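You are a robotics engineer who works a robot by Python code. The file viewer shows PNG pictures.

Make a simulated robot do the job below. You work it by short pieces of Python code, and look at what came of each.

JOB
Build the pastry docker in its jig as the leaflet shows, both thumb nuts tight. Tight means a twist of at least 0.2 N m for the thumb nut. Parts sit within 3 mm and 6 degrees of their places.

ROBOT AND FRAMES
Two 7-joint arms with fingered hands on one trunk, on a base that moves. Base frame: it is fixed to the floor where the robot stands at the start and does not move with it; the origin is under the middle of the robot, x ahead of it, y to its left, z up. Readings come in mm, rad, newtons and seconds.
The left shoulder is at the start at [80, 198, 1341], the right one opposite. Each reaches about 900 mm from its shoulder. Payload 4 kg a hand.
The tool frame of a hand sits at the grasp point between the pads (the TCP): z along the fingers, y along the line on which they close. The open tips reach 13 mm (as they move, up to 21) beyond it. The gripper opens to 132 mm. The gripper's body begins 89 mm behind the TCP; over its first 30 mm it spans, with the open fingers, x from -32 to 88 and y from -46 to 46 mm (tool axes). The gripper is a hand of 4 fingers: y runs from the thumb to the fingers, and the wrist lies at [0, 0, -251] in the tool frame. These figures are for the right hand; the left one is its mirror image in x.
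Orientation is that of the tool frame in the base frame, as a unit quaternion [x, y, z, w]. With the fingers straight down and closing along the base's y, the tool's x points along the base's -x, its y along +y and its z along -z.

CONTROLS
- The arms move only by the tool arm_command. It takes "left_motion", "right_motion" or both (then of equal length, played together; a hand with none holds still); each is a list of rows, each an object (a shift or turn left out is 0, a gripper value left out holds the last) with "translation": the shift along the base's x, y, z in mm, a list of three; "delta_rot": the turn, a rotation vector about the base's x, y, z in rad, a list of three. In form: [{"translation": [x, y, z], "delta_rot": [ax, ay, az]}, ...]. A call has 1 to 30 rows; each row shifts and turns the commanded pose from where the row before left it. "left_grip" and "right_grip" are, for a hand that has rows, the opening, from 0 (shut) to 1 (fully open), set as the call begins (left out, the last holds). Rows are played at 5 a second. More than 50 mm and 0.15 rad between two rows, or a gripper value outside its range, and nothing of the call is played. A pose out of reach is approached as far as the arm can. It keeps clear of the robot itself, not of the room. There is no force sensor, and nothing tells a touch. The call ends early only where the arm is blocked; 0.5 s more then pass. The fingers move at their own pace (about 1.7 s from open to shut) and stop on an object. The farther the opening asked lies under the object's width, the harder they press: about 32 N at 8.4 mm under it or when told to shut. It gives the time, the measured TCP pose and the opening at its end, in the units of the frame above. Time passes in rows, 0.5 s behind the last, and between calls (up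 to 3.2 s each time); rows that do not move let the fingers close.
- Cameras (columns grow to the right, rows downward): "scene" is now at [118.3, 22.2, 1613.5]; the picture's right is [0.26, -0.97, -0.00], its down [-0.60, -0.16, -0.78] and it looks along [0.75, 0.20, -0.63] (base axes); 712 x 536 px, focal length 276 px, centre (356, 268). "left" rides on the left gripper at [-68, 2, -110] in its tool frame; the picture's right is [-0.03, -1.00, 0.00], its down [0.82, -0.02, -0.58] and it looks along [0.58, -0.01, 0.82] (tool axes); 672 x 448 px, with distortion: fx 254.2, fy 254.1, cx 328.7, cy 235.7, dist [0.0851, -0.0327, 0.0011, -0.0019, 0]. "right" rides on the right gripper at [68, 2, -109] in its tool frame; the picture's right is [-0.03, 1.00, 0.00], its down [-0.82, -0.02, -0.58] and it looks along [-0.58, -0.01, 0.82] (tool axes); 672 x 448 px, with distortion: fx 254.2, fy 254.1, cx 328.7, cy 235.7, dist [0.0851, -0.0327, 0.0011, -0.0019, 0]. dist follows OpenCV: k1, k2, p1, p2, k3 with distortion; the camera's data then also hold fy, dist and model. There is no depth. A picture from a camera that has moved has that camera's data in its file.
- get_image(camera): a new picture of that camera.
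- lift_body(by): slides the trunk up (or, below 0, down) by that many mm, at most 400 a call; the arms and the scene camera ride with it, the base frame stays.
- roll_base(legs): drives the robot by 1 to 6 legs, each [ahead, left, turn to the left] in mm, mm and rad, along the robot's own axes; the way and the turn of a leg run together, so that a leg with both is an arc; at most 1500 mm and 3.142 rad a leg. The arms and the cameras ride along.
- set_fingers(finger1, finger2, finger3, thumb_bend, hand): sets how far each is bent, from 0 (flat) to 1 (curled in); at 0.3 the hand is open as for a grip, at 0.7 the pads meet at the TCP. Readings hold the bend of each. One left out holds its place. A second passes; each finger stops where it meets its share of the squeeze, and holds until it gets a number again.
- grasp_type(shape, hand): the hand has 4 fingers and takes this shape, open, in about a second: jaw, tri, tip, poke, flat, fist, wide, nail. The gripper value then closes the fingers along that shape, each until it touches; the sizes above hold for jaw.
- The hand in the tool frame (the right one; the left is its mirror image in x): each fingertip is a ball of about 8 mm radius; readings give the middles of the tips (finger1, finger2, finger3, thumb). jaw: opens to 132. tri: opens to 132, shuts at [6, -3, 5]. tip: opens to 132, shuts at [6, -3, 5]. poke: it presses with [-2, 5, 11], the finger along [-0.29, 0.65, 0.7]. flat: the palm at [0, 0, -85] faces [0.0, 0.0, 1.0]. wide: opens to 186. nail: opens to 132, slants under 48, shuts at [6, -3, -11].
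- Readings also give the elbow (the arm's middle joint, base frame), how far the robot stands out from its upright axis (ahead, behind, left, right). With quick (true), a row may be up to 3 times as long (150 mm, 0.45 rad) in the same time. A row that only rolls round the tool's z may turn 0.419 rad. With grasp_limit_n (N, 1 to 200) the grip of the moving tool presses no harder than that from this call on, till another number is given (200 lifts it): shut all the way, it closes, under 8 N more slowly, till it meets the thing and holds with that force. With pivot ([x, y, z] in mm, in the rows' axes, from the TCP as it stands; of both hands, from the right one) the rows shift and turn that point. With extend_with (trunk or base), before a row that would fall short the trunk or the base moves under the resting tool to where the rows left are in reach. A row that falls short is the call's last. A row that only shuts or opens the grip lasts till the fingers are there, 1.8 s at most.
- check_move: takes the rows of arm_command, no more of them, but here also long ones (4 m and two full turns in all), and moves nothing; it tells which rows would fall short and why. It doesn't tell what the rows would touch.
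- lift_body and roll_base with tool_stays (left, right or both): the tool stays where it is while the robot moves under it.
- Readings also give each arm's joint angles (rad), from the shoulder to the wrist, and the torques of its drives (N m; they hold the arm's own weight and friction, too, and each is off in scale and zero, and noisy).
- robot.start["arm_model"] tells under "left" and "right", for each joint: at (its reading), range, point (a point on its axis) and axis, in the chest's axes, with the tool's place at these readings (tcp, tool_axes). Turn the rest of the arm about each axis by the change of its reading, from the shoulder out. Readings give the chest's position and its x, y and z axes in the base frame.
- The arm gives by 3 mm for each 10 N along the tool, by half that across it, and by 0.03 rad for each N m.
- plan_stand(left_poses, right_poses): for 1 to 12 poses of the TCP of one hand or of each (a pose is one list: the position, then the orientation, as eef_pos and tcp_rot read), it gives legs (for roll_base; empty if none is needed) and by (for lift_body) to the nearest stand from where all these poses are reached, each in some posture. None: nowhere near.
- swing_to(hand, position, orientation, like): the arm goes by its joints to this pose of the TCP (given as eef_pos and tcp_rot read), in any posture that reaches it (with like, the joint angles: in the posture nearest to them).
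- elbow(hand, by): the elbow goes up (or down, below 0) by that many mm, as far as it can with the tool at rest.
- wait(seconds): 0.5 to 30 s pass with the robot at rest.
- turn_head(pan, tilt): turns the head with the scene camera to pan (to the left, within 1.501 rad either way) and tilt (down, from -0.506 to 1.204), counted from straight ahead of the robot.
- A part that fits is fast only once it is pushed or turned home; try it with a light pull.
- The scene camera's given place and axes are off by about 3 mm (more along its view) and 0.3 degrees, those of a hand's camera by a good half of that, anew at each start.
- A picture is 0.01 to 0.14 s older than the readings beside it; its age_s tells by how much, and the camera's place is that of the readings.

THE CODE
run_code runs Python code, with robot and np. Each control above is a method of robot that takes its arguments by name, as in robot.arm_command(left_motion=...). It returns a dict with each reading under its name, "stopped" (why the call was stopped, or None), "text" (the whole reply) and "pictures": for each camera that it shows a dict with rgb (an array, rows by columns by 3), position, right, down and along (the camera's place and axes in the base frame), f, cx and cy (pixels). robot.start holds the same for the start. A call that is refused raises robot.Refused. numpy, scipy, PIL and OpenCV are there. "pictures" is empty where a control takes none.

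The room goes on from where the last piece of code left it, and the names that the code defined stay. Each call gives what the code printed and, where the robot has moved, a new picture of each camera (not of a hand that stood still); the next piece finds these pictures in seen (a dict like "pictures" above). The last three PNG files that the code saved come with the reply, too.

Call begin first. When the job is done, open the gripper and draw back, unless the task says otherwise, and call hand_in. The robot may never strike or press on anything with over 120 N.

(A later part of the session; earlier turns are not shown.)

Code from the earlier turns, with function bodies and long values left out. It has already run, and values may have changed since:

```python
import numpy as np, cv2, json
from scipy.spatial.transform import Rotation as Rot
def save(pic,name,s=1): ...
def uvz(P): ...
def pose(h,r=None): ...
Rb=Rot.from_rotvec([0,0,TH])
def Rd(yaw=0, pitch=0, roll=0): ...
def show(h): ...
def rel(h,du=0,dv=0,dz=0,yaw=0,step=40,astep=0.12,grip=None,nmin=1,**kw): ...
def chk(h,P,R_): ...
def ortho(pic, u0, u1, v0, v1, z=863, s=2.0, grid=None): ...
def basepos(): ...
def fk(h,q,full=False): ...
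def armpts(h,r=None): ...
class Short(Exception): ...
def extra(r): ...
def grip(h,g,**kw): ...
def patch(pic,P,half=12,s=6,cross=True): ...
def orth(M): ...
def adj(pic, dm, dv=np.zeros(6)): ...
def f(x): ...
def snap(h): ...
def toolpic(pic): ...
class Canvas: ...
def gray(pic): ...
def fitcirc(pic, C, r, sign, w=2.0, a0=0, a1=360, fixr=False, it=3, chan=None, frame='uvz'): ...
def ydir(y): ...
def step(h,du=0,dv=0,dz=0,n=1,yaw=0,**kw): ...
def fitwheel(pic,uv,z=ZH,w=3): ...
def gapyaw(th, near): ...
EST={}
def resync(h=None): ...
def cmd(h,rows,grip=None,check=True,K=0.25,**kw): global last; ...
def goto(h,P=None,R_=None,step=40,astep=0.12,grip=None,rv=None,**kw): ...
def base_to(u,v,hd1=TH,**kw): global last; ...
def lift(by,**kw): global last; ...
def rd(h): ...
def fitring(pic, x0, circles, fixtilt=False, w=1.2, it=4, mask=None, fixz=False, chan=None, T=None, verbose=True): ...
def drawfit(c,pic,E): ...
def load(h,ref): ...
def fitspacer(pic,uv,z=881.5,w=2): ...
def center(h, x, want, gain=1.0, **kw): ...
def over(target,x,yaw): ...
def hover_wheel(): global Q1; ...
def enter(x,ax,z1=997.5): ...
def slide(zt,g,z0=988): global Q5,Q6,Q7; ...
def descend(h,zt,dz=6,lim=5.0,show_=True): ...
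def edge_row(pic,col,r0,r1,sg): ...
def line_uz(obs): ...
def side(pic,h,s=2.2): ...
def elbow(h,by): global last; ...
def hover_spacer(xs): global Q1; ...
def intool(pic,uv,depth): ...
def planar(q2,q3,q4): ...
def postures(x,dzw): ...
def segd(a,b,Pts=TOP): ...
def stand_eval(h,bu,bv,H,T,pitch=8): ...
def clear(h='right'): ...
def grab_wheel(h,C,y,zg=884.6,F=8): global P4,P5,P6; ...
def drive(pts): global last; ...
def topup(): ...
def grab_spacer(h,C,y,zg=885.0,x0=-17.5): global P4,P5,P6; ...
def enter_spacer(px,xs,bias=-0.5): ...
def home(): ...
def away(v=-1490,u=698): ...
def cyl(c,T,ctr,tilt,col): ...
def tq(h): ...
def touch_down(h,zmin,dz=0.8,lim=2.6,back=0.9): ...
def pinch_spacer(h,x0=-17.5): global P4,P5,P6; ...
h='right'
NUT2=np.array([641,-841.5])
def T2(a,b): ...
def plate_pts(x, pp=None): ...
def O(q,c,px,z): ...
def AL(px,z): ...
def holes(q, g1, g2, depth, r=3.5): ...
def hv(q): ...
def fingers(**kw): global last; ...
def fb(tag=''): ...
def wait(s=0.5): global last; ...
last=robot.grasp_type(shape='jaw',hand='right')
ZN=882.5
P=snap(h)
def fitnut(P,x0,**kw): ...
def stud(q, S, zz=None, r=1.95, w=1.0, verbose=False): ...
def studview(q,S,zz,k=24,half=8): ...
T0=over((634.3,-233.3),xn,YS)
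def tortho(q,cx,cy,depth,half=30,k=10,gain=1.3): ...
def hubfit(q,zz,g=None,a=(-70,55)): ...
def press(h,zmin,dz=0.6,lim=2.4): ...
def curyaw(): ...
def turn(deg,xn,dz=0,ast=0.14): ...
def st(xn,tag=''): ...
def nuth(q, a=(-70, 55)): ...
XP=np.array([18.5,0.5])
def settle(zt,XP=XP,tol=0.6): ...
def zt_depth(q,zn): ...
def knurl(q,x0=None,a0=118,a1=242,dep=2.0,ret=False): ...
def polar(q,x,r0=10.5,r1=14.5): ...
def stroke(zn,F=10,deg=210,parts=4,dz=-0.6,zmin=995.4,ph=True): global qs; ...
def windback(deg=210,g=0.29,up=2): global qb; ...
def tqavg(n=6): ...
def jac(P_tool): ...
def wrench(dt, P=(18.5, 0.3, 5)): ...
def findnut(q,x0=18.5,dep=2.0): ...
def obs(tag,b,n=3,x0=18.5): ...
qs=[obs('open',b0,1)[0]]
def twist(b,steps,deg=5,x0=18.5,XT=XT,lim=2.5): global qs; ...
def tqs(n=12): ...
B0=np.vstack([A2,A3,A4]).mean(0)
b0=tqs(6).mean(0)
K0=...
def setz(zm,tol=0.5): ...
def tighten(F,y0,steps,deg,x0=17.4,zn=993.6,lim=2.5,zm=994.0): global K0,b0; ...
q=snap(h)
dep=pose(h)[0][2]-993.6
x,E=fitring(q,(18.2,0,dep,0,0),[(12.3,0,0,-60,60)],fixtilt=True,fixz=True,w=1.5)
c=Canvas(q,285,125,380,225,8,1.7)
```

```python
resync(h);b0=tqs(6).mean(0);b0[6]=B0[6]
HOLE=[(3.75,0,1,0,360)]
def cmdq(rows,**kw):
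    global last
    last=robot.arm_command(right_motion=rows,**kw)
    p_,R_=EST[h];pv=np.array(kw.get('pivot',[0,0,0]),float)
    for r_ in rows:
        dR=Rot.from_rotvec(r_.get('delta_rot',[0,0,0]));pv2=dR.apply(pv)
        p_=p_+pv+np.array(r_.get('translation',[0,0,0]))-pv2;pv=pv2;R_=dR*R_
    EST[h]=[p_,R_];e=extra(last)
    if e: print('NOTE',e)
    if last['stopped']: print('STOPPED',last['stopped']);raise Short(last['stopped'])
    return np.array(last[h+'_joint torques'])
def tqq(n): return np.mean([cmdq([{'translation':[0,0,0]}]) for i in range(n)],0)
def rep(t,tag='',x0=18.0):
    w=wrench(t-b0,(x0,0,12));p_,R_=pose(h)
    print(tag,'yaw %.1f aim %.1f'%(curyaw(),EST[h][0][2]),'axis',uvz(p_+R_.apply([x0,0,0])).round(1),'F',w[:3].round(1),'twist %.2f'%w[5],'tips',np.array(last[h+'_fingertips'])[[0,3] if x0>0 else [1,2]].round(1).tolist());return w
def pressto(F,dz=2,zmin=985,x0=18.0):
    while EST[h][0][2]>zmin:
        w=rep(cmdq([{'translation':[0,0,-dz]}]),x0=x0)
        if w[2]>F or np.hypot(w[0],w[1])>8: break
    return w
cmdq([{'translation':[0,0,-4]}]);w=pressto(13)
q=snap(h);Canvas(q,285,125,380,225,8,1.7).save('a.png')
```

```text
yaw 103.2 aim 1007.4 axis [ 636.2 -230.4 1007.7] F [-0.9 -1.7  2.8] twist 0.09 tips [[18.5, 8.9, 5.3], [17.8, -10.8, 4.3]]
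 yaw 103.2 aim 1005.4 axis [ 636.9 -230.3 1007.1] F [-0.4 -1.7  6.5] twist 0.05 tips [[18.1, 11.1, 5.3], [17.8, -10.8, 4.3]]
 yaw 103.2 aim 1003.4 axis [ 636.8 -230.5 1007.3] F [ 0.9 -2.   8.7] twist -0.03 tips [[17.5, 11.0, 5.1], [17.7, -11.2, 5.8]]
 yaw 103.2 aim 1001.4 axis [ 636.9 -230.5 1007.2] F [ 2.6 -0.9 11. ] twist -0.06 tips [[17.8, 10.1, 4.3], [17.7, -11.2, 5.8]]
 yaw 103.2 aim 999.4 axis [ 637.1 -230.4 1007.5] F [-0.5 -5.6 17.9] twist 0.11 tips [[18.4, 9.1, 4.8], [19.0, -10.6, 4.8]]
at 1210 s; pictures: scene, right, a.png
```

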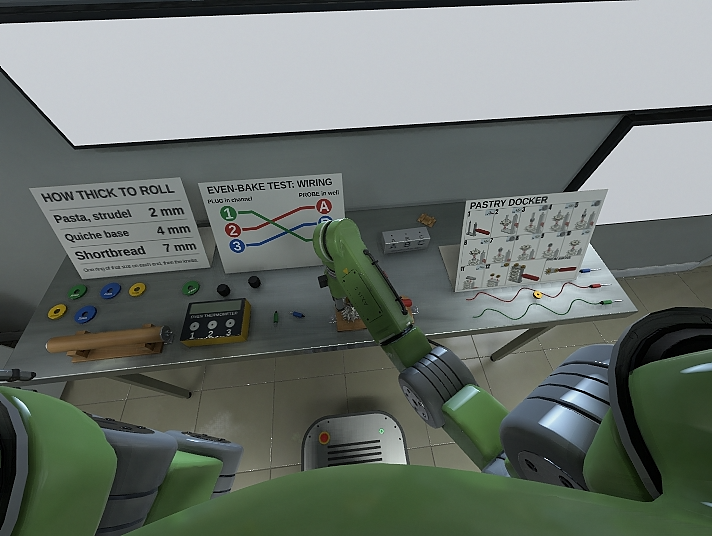

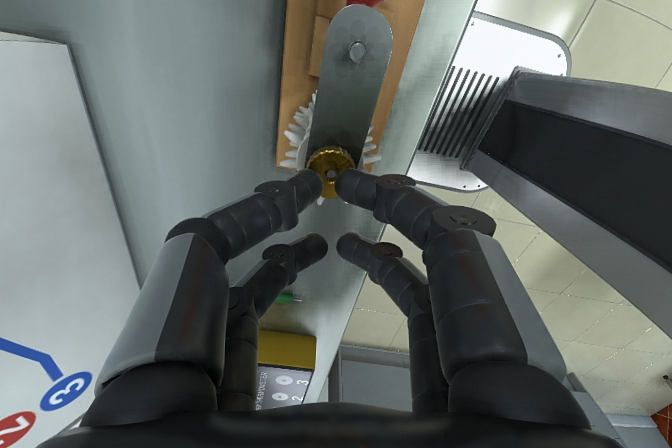

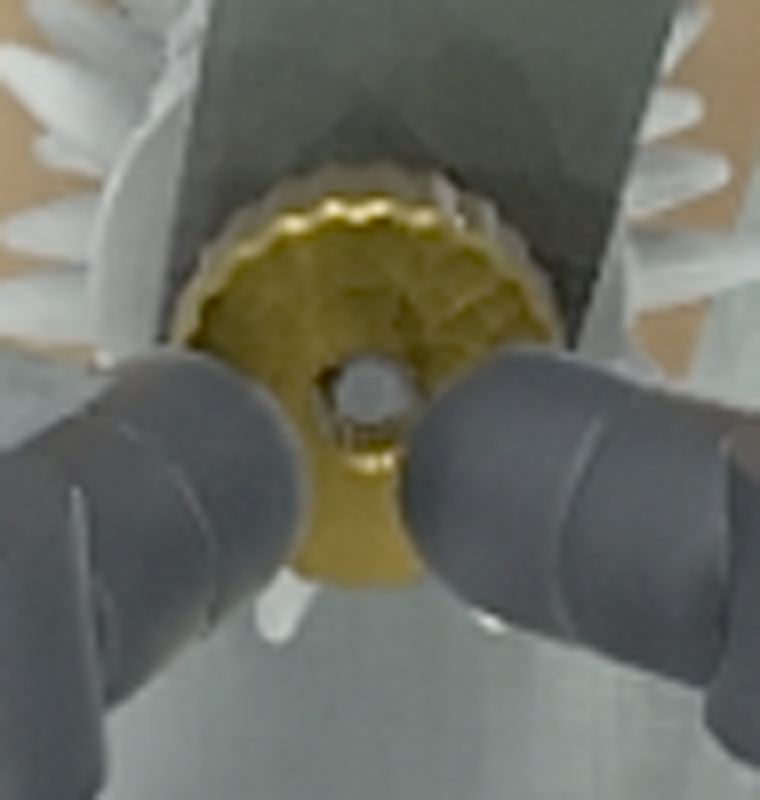

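```python
def turnq(deg,xt,ast=0.1):
    n=int(np.ceil(abs(np.radians(deg))/ast));pv=EST[h][1].apply([xt[0],xt[1],0])
    return cmdq([{'delta_rot':[0,0,float(np.radians(deg)/n)]} for i in range(n)],pivot=[float(a) for a in pv])
XT=np.array([18.0,0.0]);qs=[snap(h)]
t=tqq(5);rep(t);print((t-b0).round(2))
for i in range(3):
    turnq(-6,XT);t=tqq(5);w=rep(t);print((t-b0).round(2));qs.append(snap(h))
save(np.hstack([Canvas(q,290,135,375,215,5,1.7).im for q in qs]),'a.png')
```

```text
yaw 103.2 aim 999.4 axis [ 636.1 -230.5 1008.1] F [ 0.8 -2.2 16.4] twist -0.00 tips [[18.4, 9.1, 4.8], [17.2, -11.4, 4.7]]
[ 0.34 -4.94 -5.85 -7.05 -0.1  -0.32 -0.05]
 yaw 97.2 aim 999.4 axis [ 636.1 -230.7 1008.5] F [-1.8 -2.6 18.1] twist 0.08 tips [[18.2, 10.7, 5.5], [18.3, -10.8, 6.8]]
[-0.3  -5.36 -5.87 -7.52  0.45 -0.04  0.03]
 yaw 91.2 aim 999.4 axis [ 636.6 -231.6 1007.4] F [-6.3 -2.8 19.3] twist 0.13 tips [[18.6, 11.1, 4.9], [18.3, -10.8, 6.8]]
[-1.3  -4.91 -5.92 -6.94  1.38  0.38  0.07]
 yaw 85.2 aim 999.4 axis [ 637.1 -233.  1008.4] F [-7.5 -2.5 20.2] twist 0.15 tips [[17.5, 10.6, 5.7], [18.3, -10.8, 6.8]]
[-1.47 -4.84 -5.93 -7.46  1.51  0.42  0.1 ]
at 1221 s; pictures: scene, right, a.png
```

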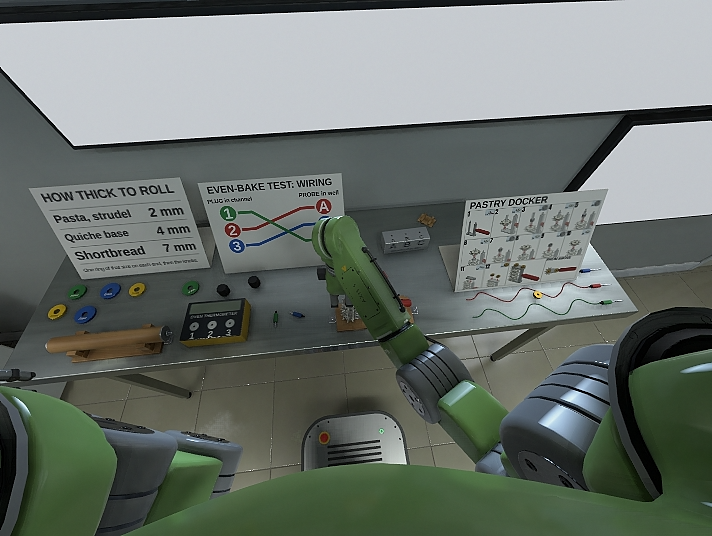

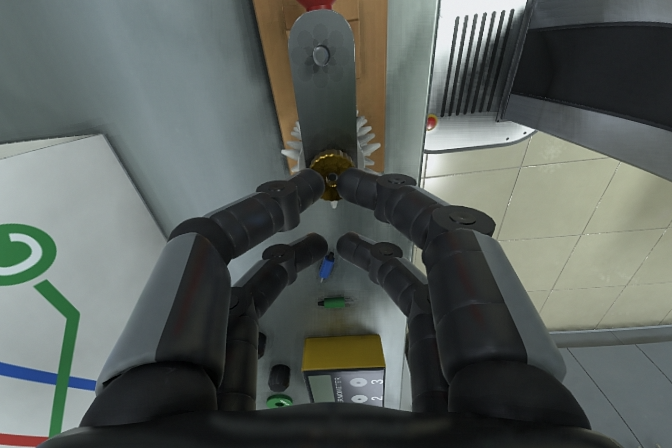

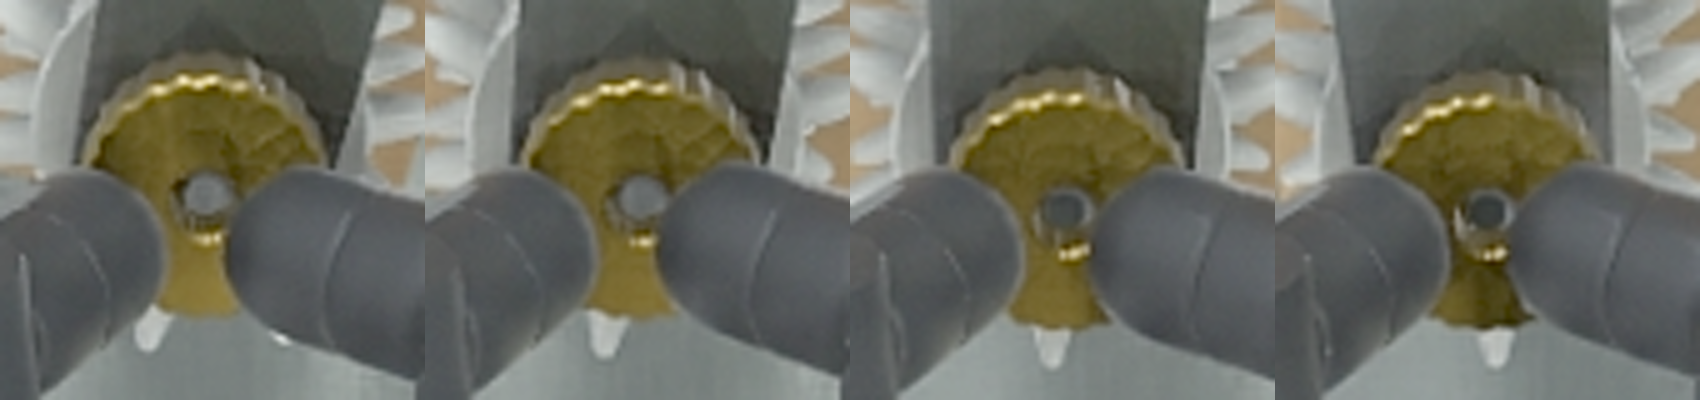

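```python
cmdq([{'translation':[0,0,5]},{'translation':[0,0,5]},{'translation':[0,0,4]}]);t=tqq(2);rep(t)
def look(x0=18.0,zn=994.0,g=0.29,save_=True):
    grip(h,g,K=0);q=snap(h);dep=pose(h)[0][2]-zn;x=findnut(q,x0,dep);k=knurl(q,x)
    M=(Rb.inv()*q['rot']).as_matrix();yw=np.degrees(np.arctan2(-M[1,0],-M[0,0]))
    print('nut',x.round(1),'knurl',k[1:],'yaw %.1f'%yw,'world phase %.1f'%((k[2]-yw)%15));return q,x
q,x=look()
turnq(18,XT);q2,x=look()
save(np.hstack([Canvas(a,285,120,380,215,7,1.7).im for a in (q,q2)]),'a.png')
```

```text
yaw 85.2 aim 1013.4 axis [ 635.2 -231.2 1012.6] F [-0.3 -0.5  1.1] twist -0.01 tips [[18.2, 11.3, 4.7], [18.3, -10.8, 6.8]]
nut [18.  -0.4 18.4  0.  -0. ] knurl (0.17, 2.2) yaw 84.9 world phase 7.3
nut [18.6  0.7 18.8 -0.  -0. ] knurl (0.07, 6.0) yaw 102.9 world phase 8.1
at 1225 s; pictures: scene, right, a.png
```

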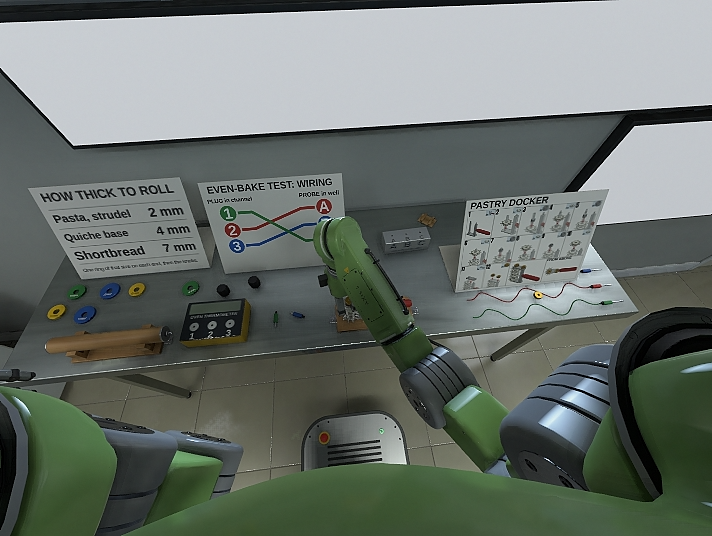

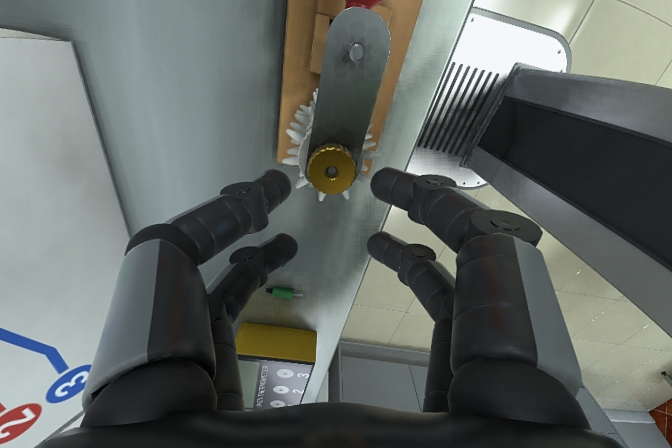

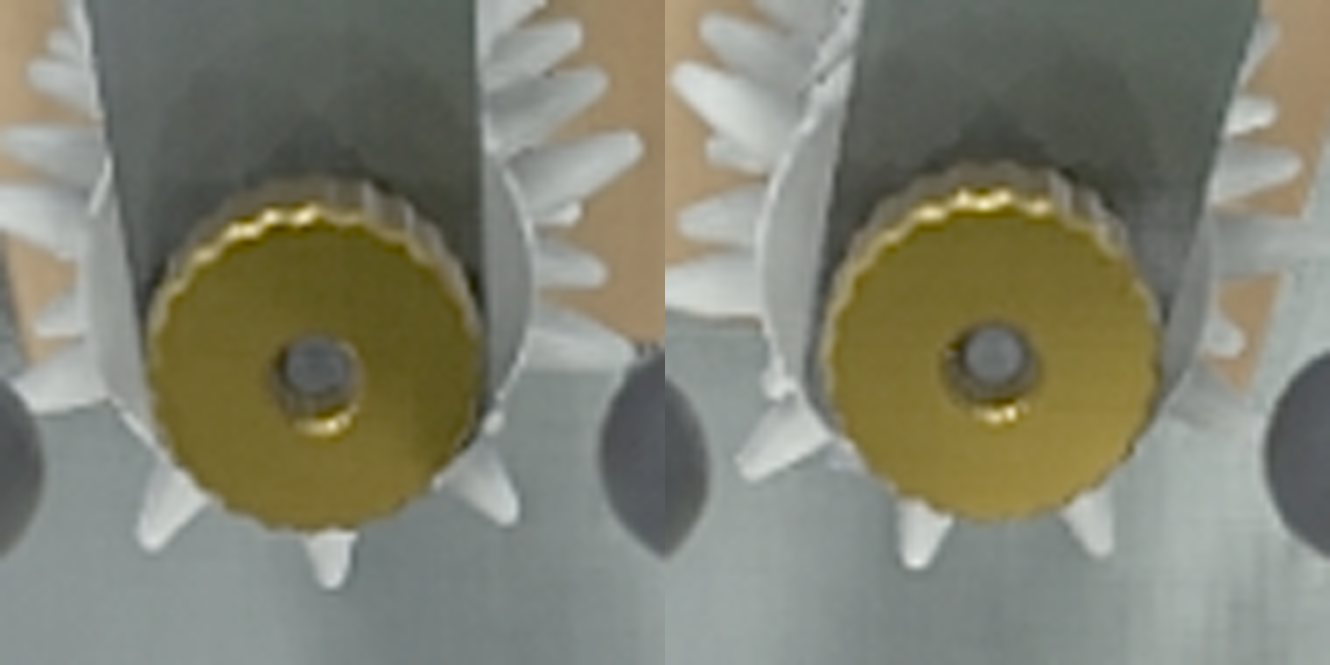

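```python
def prep(x0=18.0,zn=994.2,yoff=0.0,g=0.03):
    global b0
    for i in range(3):
        q=snap(h);x=findnut(q,x0,pose(h)[0][2]-zn)
        if np.hypot(x[0]-x0,x[1]-yoff)<0.45: break
        center(h,x,(x0,yoff),K=0,gain=0.85);step(h,n=1,K=0)
    print('centred',x.round(2))
    grip(h,g,grasp_limit_n=200,K=0);b0=tqq(6);b0[6]=B0[6];fb()
prep(18.0,yoff=-0.4)
cmdq([{'translation':[0,0,-4]}]*2);w=pressto(31,dz=3,zmin=986)
t=tqq(4);rep(t);print((t-b0).round(2));qs=[snap(h)]
Canvas(qs[0],285,125,380,225,8,1.7).save('a.png')
```

```text
centred [18.45 -0.36 17.8   0.    0.  ]
 t 1229.8 bend [0.69, 0.69, 0.69, 0.69] tips [[10.2, 5.0], [10.4, 5.1], [-9.6, 5.0], [-9.9, 4.9]]
 yaw 103.2 aim 1002.4 axis [ 635.1 -231.4 1007. ] F [-2.  -1.9 11.9] twist -0.00 tips [[17.8, 10.2, 5.0], [18.9, -9.4, 5.2]]
 yaw 103.2 aim 999.4 axis [ 634.8 -231.5 1006.9] F [-2.4 -2.7 18.5] twist 0.08 tips [[17.8, 10.2, 5.0], [18.9, -9.4, 5.2]]
 yaw 103.2 aim 996.4 axis [ 634.6 -231.4 1007.2] F [-2.6 -4.8 24.9] twist 0.11 tips [[17.8, 10.2, 5.0], [17.7, -10.5, 5.7]]
 yaw 103.2 aim 993.4 axis [ 633.9 -231.4 1007.1] F [-4.7 -5.6 31.2] twist 0.12 tips [[17.2, 9.2, 4.8], [18.6, -10.2, 5.2]]
 yaw 103.2 aim 993.4 axis [ 634.5 -231.2 1007.1] F [-4.1 -4.9 31.5] twist 0.03 tips [[17.8, 10.0, 4.6], [18.1, -9.9, 5.0]]
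[ -0.49  -8.72 -10.61 -12.59   1.22   0.11  -0.07]
at 1235 s; pictures: scene, right, a.png
```

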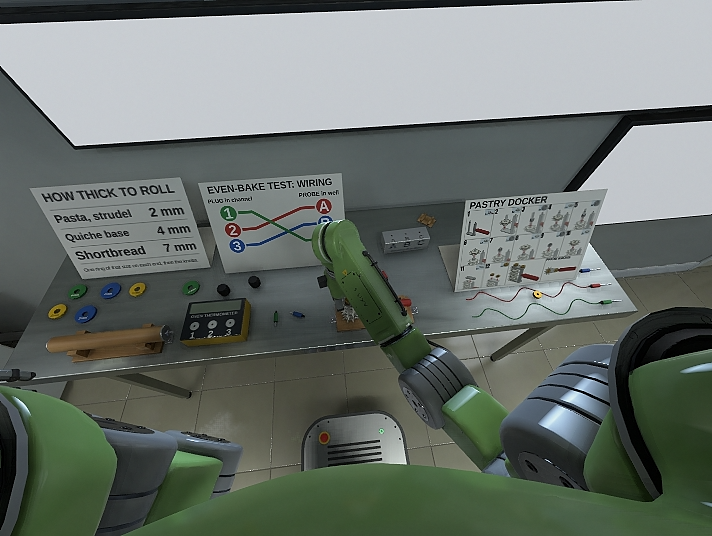

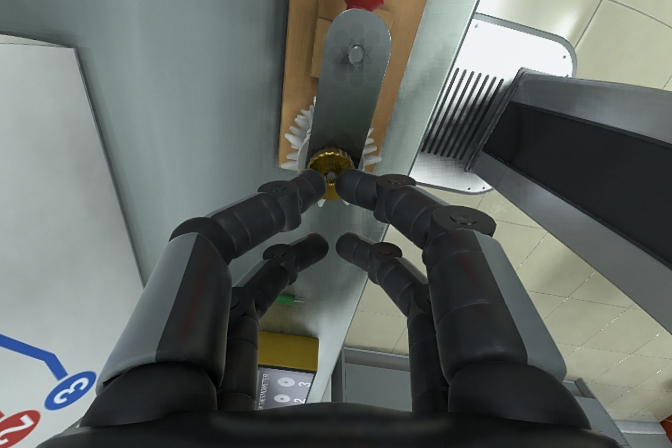

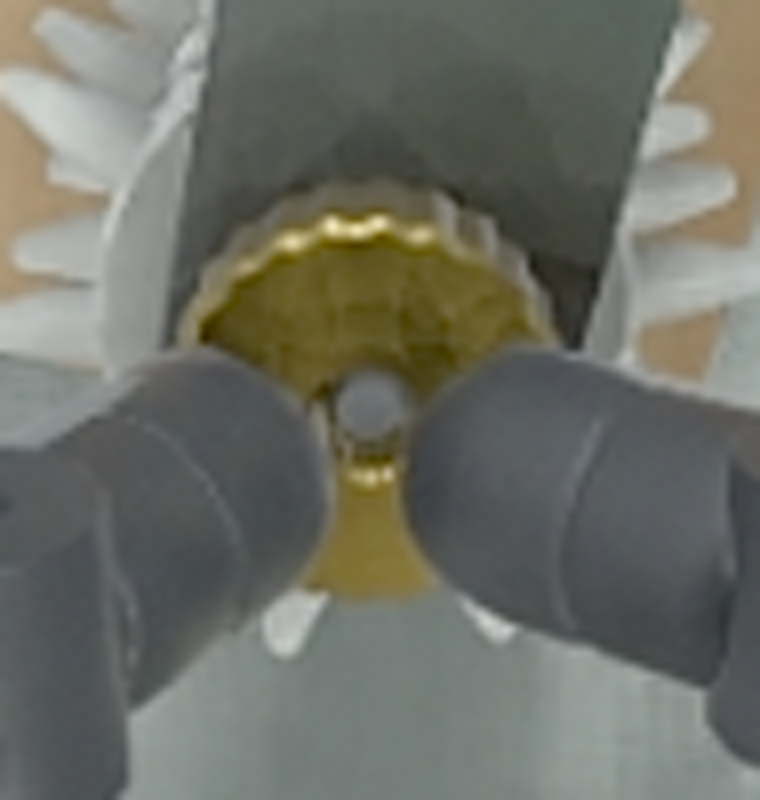

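```python
def twistq(steps,deg,x0=18.0,Flim=13,Tstop=0.36):
    global qs
    XT=np.array([x0,0.0]);t0=tqq(3);w0=wrench(t0-b0,(x0,0,12));qs=[snap(h)];out=[]
    for i in range(steps):
        turnq(-deg,XT);t=tqq(4);w=rep(t,x0=x0);print('    raw',(t-b0).round(2));qs.append(snap(h));out.append(w[5])
        if np.hypot(w[0],w[1])>Flim or w[5]>Tstop: break
    r0=135 if x0>0 else 200
    save(np.hstack([Canvas(q,292,r0,372,r0+80,3.6,1.7).im for q in qs]),'a.png');return out
twistq(5,5)
```

```text
yaw 98.2 aim 993.4 axis [ 636.5 -230.6 1006.8] F [-4.3 -5.  30.1] twist 0.20 tips [[17.8, 10.0, 4.6], [18.4, -9.9, 5.4]]
    raw [ -0.24  -8.27  -9.99 -11.6    1.06   0.06   0.1 ]
 yaw 93.2 aim 993.4 axis [ 635.  -231.  1007.1] F [-5.7 -4.5 30.6] twist 0.08 tips [[18.2, 9.0, 4.5], [18.4, -10.0, 5.1]]
    raw [ -0.77  -8.15 -10.12 -11.84   1.28   0.12  -0.01]
 yaw 88.2 aim 993.4 axis [ 636.1 -231.  1006.7] F [-6.4 -4.4 28.5] twist 0.12 tips [[17.8, 10.2, 5.6], [18.0, -11.2, 6.1]]
    raw [ -0.68  -7.08  -9.21 -11.     1.28   0.09   0.02]
 yaw 83.2 aim 993.4 axis [ 636.  -232.  1006.4] F [-10.   -4.2  29.3] twist 0.17 tips [[17.8, 10.2, 5.6], [18.9, -10.1, 4.9]]
    raw [ -1.55  -6.85  -8.81 -10.26   1.86   0.26   0.08]
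 yaw 78.2 aim 993.4 axis [ 635.9 -232.2 1006.6] F [-10.4  -4.8  30.9] twist 0.16 tips [[18.4, 9.7, 5.6], [18.6, -9.4, 4.7]]
    raw [ -1.23  -6.75  -9.26 -10.77   1.66  -0.02   0.06]
at 1250 s; pictures: scene, right, a.png
```

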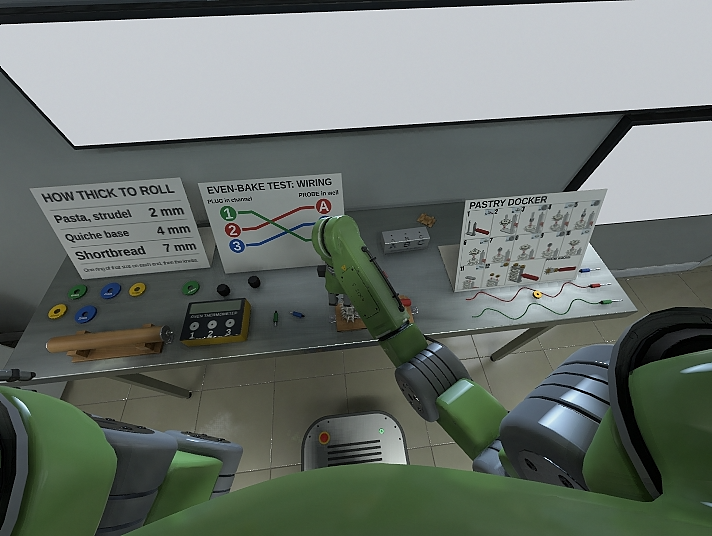

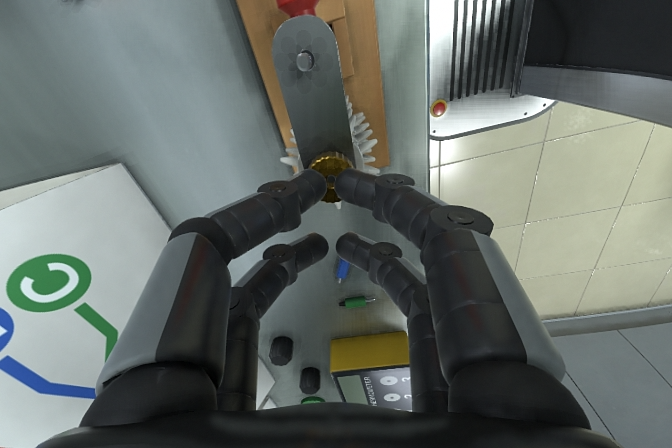

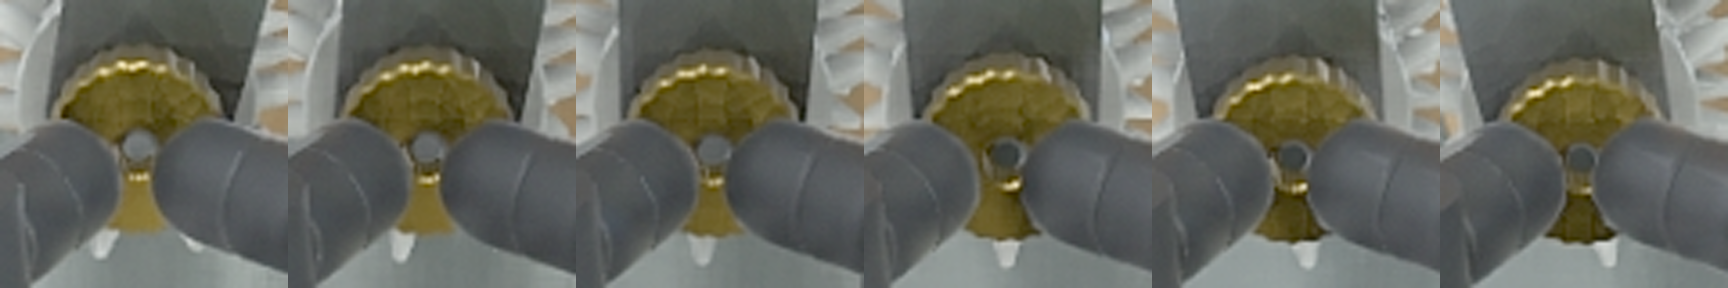

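```python
TW=qs
cmdq([{'translation':[0,0,5]}]*4);t=tqq(2);rep(t)
q,x=look()
turnq(12,XT);q1,x=look()
turnq(13,XT);q2,x=look()
def nearphase(q,dep):
    x=fitring(q,(18,0,dep,0,0),[(12.3,0,0,-55,55)],fixtilt=True,fixz=True,w=2,verbose=False)[0]
    return x
save(np.hstack([Canvas(a,300,140,362,180,10,1.7).im for a in TW[:3]]),'a.png');save(np.hstack([Canvas(a,300,140,362,180,10,1.7).im for a in TW[3:]]),'b.png')
```

```text
yaw 78.2 aim 1013.4 axis [ 634.5 -231.4 1012.5] F [-0.3 -0.2 -0.6] twist 0.03 tips [[16.9, 10.6, 4.7], [18.6, -9.4, 4.7]]
nut [18.6 -0.7 18.3  0.  -0. ] knurl (0.14, -3.3) yaw 77.8 world phase 8.9
nut [17.9  0.4 17.9  0.  -0. ] knurl (0.09, -6.2) yaw 90.0 world phase 8.8
nut [17.4  0.7 18.3 -0.  -0. ] knurl (0.11, 5.8) yaw 102.8 world phase 8.0
at 1256 s; pictures: scene, right, a.png, b.png
```

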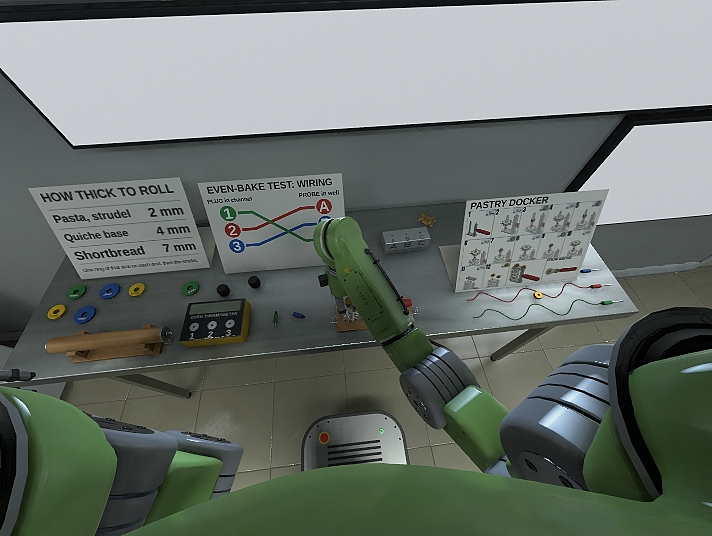

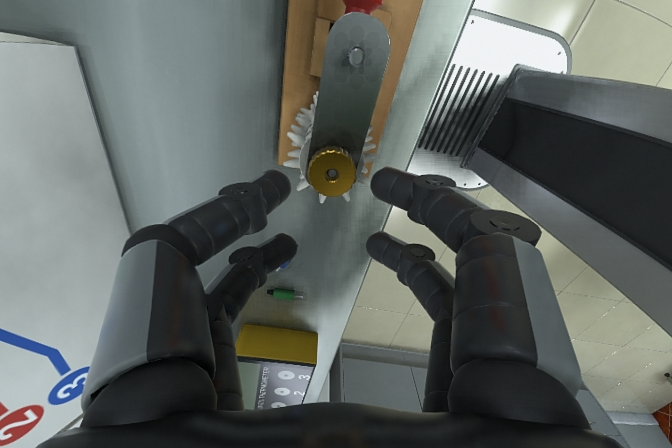

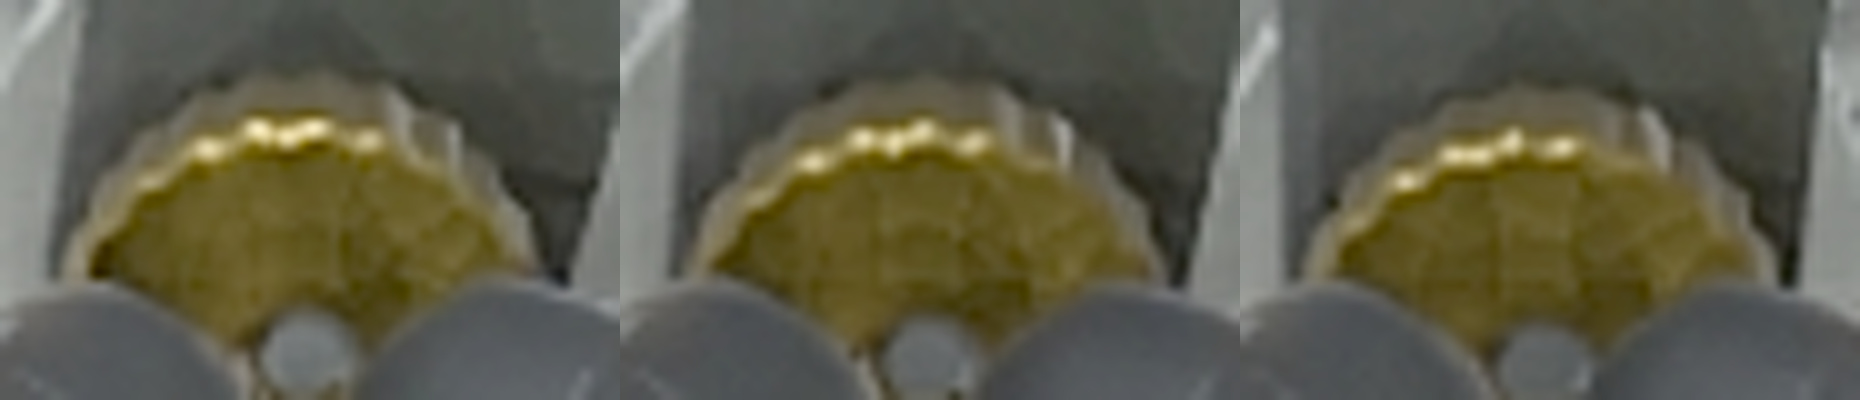

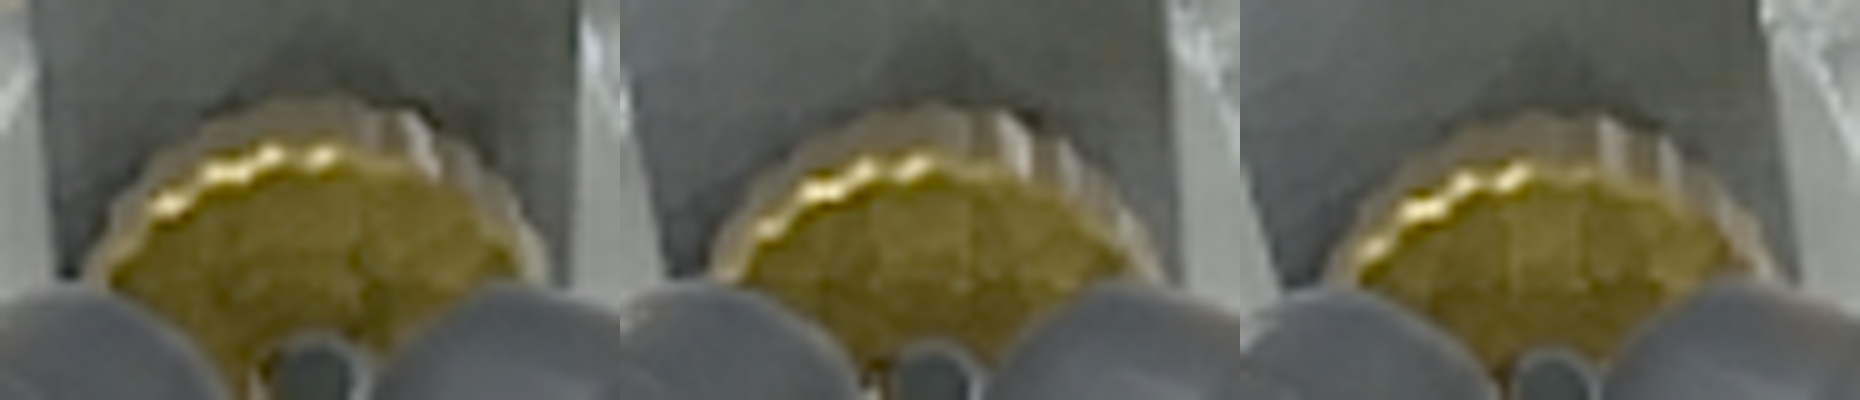

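```python
prep(18.3,yoff=-0.2,g=0.035)
cmdq([{'translation':[0,0,-4]}]*3);w=pressto(37,dz=4,zmin=984)
def nullF(x0=18.0,k=3.0,fy=0.0):
    w=wrench(tqq(2)-b0,(x0,0,12));d=EST[h][1].apply([-w[0]/k,-(w[1]-fy)/k,0]).clip(-2.5,2.5);d[2]=0
    cmdq([{'translation':d.tolist()}]);return rep(tqq(2),'nulled',x0)
w=nullF(fy=-2);qs=[snap(h)]
R_=[]
for i in range(4):
    row=[turnq(-4,XT)]+[cmdq([{'translation':[0,0,0]}]) for k in range(3)]
    ws=[wrench(t-b0,(18,0,12)) for t in row];R_.append(ws)
    print('twist',[round(w[5],2) for w in ws],'q7',[round((t-b0)[6],2) for t in row],'F',np.mean(ws,0)[:3].round(1));qs.append(snap(h))
    if np.hypot(*np.mean(ws,0)[:2])>13: break
print(np.mean(R_,0)[:,5].round(2));rep(tqq(1))
save(np.hstack([Canvas(q,292,135,372,215,4,1.7).im for q in qs]),'a.png')
```

```text
centred [17.99 -0.51 18.   -0.   -0.  ]
 t 1259.9 bend [0.69, 0.69, 0.69, 0.68] tips [[10.4, 5.1], [9.4, 4.6], [-10.1, 4.8], [-9.9, 5.2]]
 yaw 103.2 aim 997.4 axis [ 633.1 -230.6 1007.1] F [ 1.3 -0.3 20.2] twist -0.02 tips [[17.6, 10.6, 5.5], [17.9, -9.9, 5.2]]
 yaw 103.2 aim 993.4 axis [ 632.6 -230.5 1007.3] F [-3.4 -5.2 31.9] twist 0.15 tips [[18.2, 10.7, 4.7], [17.9, -9.9, 5.2]]
 yaw 103.2 aim 989.4 axis [ 632.9 -230.5 1007.2] F [-3.8 -5.5 38.6] twist 0.03 tips [[18.2, 10.7, 4.7], [17.9, -9.9, 5.2]]
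nulled yaw 103.2 aim 989.4 axis [ 633.  -231.1 1008.4] F [-1.9 -5.8 37.7] twist 0.04 tips [[17.6, 9.9, 4.4], [17.4, -9.7, 5.2]]
twist [np.float64(0.16), np.float64(0.19), np.float64(0.25), np.float64(0.17)] q7 [np.float64(0.06), np.float64(0.08), np.float64(0.18), np.float64(0.06)] F [-1.  -4.6 37.3]
twist [np.float64(0.2), np.float64(0.01), np.float64(-0.04), np.float64(0.05)] q7 [np.float64(0.09), np.float64(-0.08), np.float64(-0.13), np.float64(-0.05)] F [-3.  -4.4 35.6]
twist [np.float64(0.13), np.float64(0.23), np.float64(0.28), np.float64(0.2)] q7 [np.float64(0.03), np.float64(0.12), np.float64(0.19), np.float64(0.11)] F [-4.8 -4.4 37.5]
twist [np.float64(0.13), np.float64(0.22), np.float64(0.06), np.float64(0.09)] q7 [np.float64(0.04), np.float64(0.13), np.float64(-0.03), np.float64(0.01)] F [-5.6 -3.8 36.6]
[0.16 0.16 0.14 0.13]
 yaw 87.2 aim 989.4 axis [ 634.9 -230.6 1007.1] F [-6.7 -3.4 36.8] twist 0.21 tips [[17.8, 11.2, 5.4], [19.0, -10.1, 5.0]]
at 1276 s; pictures: scene, right, a.png
```

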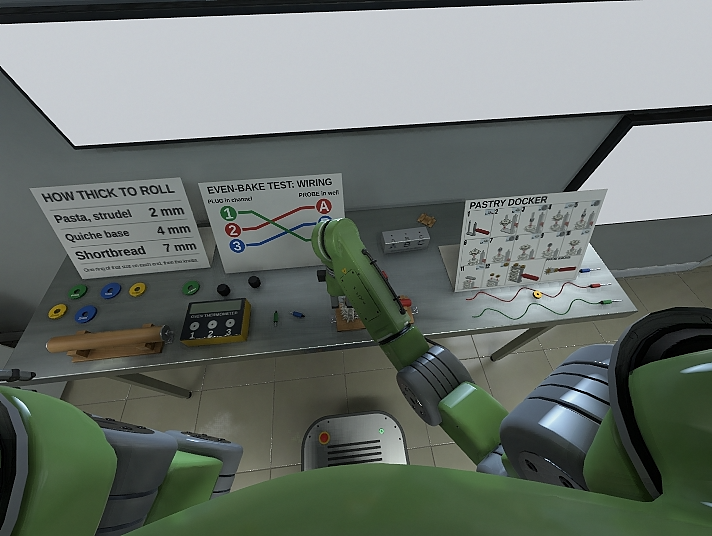

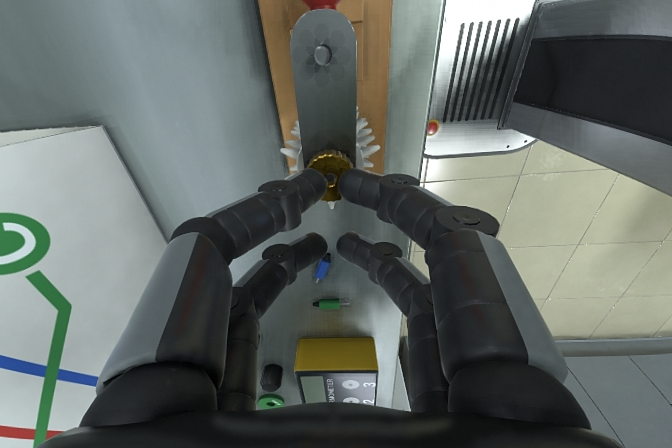

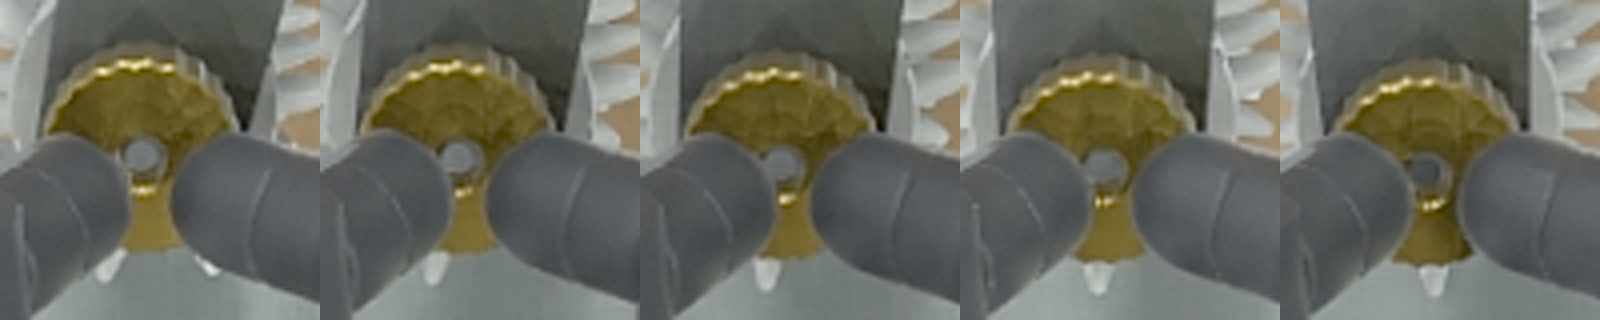

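```python
cmdq([{'translation':[0,0,6]}]*4);rep(tqq(1));look()
turnq(18,XT);look()
def brisk(deg,F=36,x0=18.0,zn=994.2,ast=0.2,yoff=-0.2):
    global qs
    XT=np.array([x0,0.0])
    prep(x0+0.3,zn=zn,yoff=yoff,g=0.035);z0=EST[h][0][2]
    cmdq([{'translation':[0,0,-4]}]*3);w=pressto(F,dz=4,zmin=984,x0=x0);qs=[snap(h)]
    if np.hypot(w[0],w[1])<9:
        n=int(np.ceil(np.radians(deg)/ast));pv=EST[h][1].apply([x0,0,0])
        row=[cmdq([{'delta_rot':[0,0,float(-np.radians(deg)/n)]} for i in range(n)],pivot=[float(a) for a in pv],quick=True)]
        row+=[cmdq([{'translation':[0,0,0]}]) for k in range(3)]
        ws=[wrench(t-b0,(x0,0,12)) for t in row]
        print('twist',[float(round(w[5],2)) for w in ws],'q7',[float(round((t-b0)[6],2)) for t in row],'F',np.mean(ws,0)[:3].round(1));qs.append(snap(h))
    d=z0-EST[h][0][2];cmdq([{'translation':[0,0,d/4]}]*4);qs.append(look(x0,zn)[0])
    turnq(deg/2,XT);look(x0,zn);turnq(deg/2,XT);qs.append(look(x0,zn)[0])
    r0=130 if x0>0 else 200
    save(np.hstack([Canvas(q,292,r0,372,r0+85,5,1.7).im for q in qs]),'a.png')
brisk(23)
```

```text
yaw 87.2 aim 1013.4 axis [ 634.4 -233.7 1011.5] F [-0.8 -1.   0.8] twist 0.10 tips [[17.9, 11.5, 4.9], [19.0, -10.6, 5.3]]
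nut [16.7 -1.5 17.4 -0.  -0. ] knurl (0.13, 3.2) yaw 86.9 world phase 6.3
nut [17.1 -3.5 18.1 -0.  -0. ] knurl (0.14, -6.9) yaw 105.0 world phase 8.1
centred [18.27 -0.22 17.3  -0.    0.  ]
 t 1284.7 bend [0.69, 0.69, 0.69, 0.69] tips [[9.8, 4.9], [10.6, 5.5], [-10.2, 6.6], [-10.2, 6.4]]
 yaw 105.2 aim 997.4 axis [ 636.6 -231.1 1007.1] F [-1.6 -2.  21.6] twist 0.00 tips [[17.7, 10.6, 3.3], [17.3, -9.6, 4.6]]
 yaw 105.2 aim 993.4 axis [ 636.5 -231.2 1007.4] F [-1.2 -3.8 29.9] twist -0.08 tips [[18.1, 9.9, 4.1], [17.3, -9.6, 4.6]]
 yaw 105.2 aim 989.4 axis [ 636.2 -231.2 1007.6] F [-3.6 -6.1 36.8] twist -0.11 tips [[18.1, 9.9, 4.1], [17.3, -9.6, 4.6]]
twist [0.06, 0.14, 0.02, 0.04] q7 [-0.01, 0.06, -0.06, -0.02] F [-2.  -2.9 32.1]
nut [17.7  0.1 19.3 -0.  -0. ] knurl (0.17, -0.8) yaw 81.8 world phase 7.4
nut [18.2 -0.1 17.8 -0.   0. ] knurl (0.12, -2.3) yaw 93.2 world phase 9.5
nut [17.7 -0.5 17.8  0.  -0. ] knurl (0.1, -4.3) yaw 104.9 world phase 10.8
at 1297 s; pictures: scene, right, a.png
```

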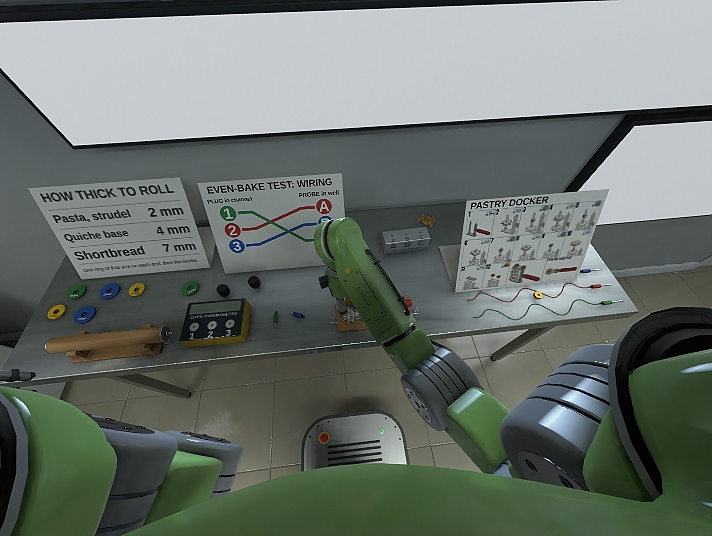

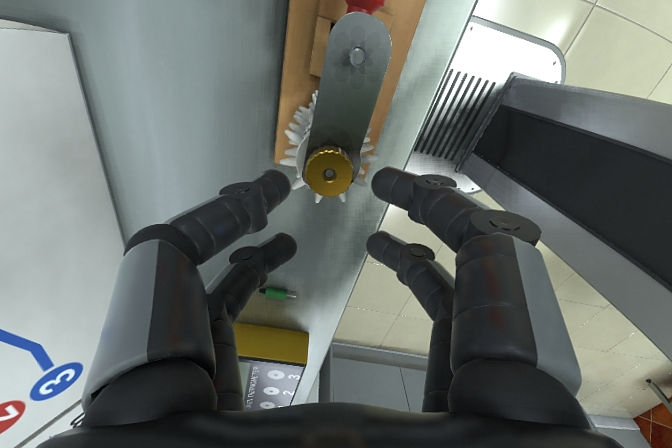

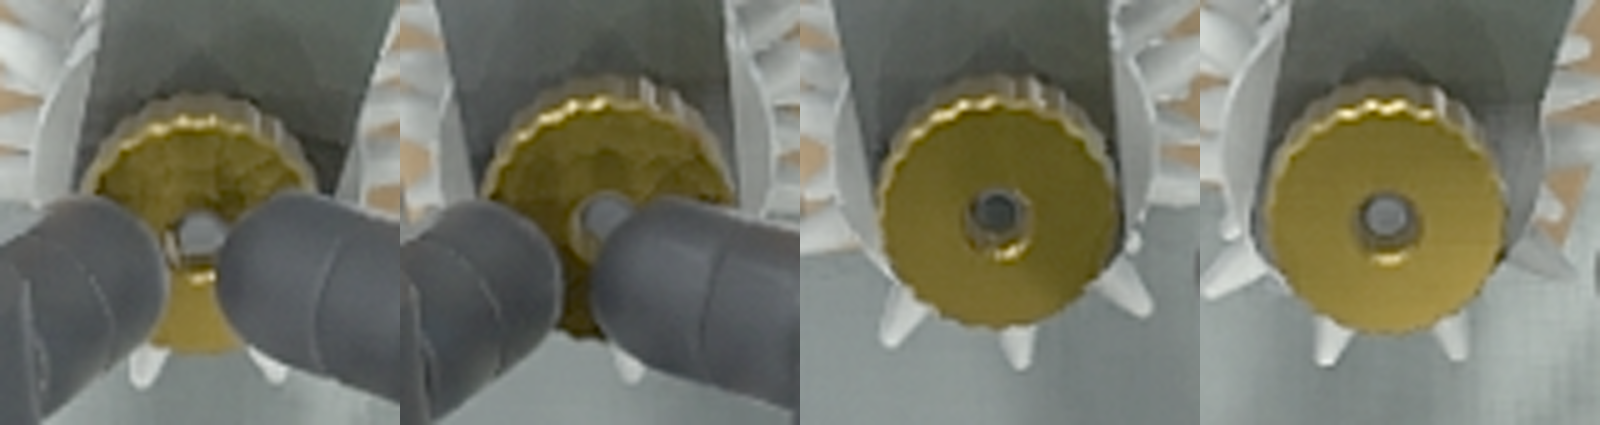

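```python
REFA=qs[-1]
rel(h,dz=40,step=20);goto(h,(600,-400,1050),Rd(120),grip=0.29)
goto(h,(590,-520,1050),Rd(140))
drive([(190,-500,0)]);topup();show(h)
T0=over(NUT2,(18.3,0),140);print(T0)
goto(h,(T0[0]-10,T0[1],960),Rd(140),step=20);rd(h);clear(h)
goto(h,(T0[0],T0[1],915),Rd(140),step=10);rd(h);show(h)
P=snap(h);x=findnut(P,18.3,pose(h)[0][2]-ZN);print(x.round(1))
```

```text
off the aim by [  8.6 105.   -1.9] [-0.    -0.002 -0.311]
NOTE {'stopped in row 2 (right hand)': "the arm was blocked (arm near the robot's body); the commanded pose is now the measured one"}
STOPPED stopped in row 2 (right hand): the arm was blocked (arm near the robot's body); the commanded pose is now the measured one
Traceback (most recent call last):
  File "code169", line 3, in <module>
    goto(h,(590,-520,1050),Rd(140))
    ~~~~^^^^^^^^^^^^^^^^^^^^^^^^^^^
  File "code31", line 31, in goto
    return cmd(h,rows_to(dp,rv,step,astep),grip,**kw)
  File "code31", line 25, in cmd
    if last['stopped']: print('STOPPED',last['stopped']); resync(h); raise Short(last['stopped'])
                                                                     ^^^^^^^^^^^^^^^^^^^^^^^^^^^^
Short: stopped in row 2 (right hand): the arm was blocked (arm near the robot's body); the commanded pose is now the measured one
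at 1301 s; pictures: scene, right
```

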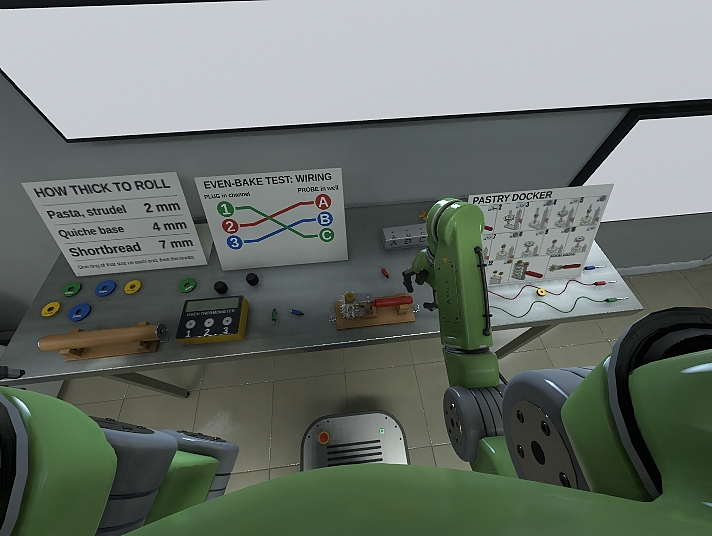

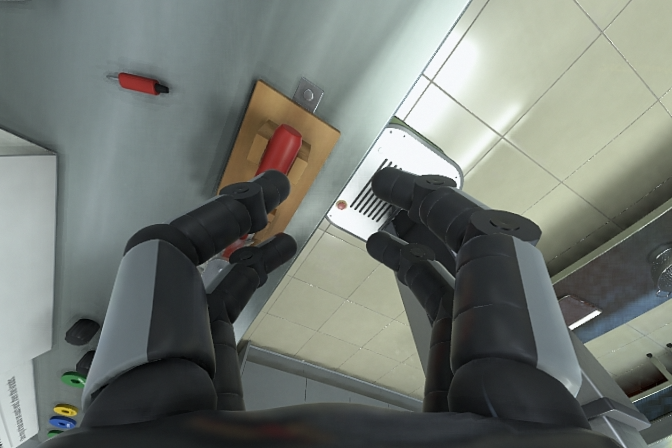

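```python
show(h);print(armpts(h).round(0))
goto(h,(640,-420,1030),step=15);show(h)
drive([(130,-200,0)]);show(h)
goto(h,(590,-470,1010),Rd(140),step=15);show(h)
```

```text
right uvz [ 598.6 -415.  1048.1] yaw 122.2 zax [ 0.001 -0.001 -1.   ] grip 37.0 q [0.035, -0.726, 1.504, 1.26, 1.93, 2.772, -1.822] chest [ 201. -200. 1414.]
[[ 273. -398. 1514.]
 [ 274. -398. 1414.]
 [ 162. -393. 1288.]
 [ 306. -400. 1194.]
 [ 409. -405. 1206.]
 [ 594. -414. 1300.]
 [ 594. -414. 1230.]
 [ 595. -414. 1049.]]
right uvz [ 641.9 -420.6 1031.6] yaw 122.2 zax [ 0.001 -0.001 -1.   ] grip 37.0 q [0.044, -0.531, 1.412, 1.093, 2.087, 2.59, -1.676] chest [ 202. -200. 1423.]
base 122 -200 H -0.7 t 1305
right uvz [ 567.9 -416.6 1031.9] yaw 122.2 zax [ 0.003 -0.    -1.   ] grip 37.0 q [0.044, -0.534, 1.414, 1.094, 2.086, 2.59, -1.676] chest [ 129. -196. 1421.]
right uvz [ 589.7 -470.2 1011.1] yaw 139.9 zax [ 0.006  0.001 -1.   ] grip 37.0 q [0.178, -0.408, 1.351, 0.96, 2.206, 2.438, -2.0] chest [ 128. -196. 1422.]
at 1306 s; pictures: scene, right, left
```

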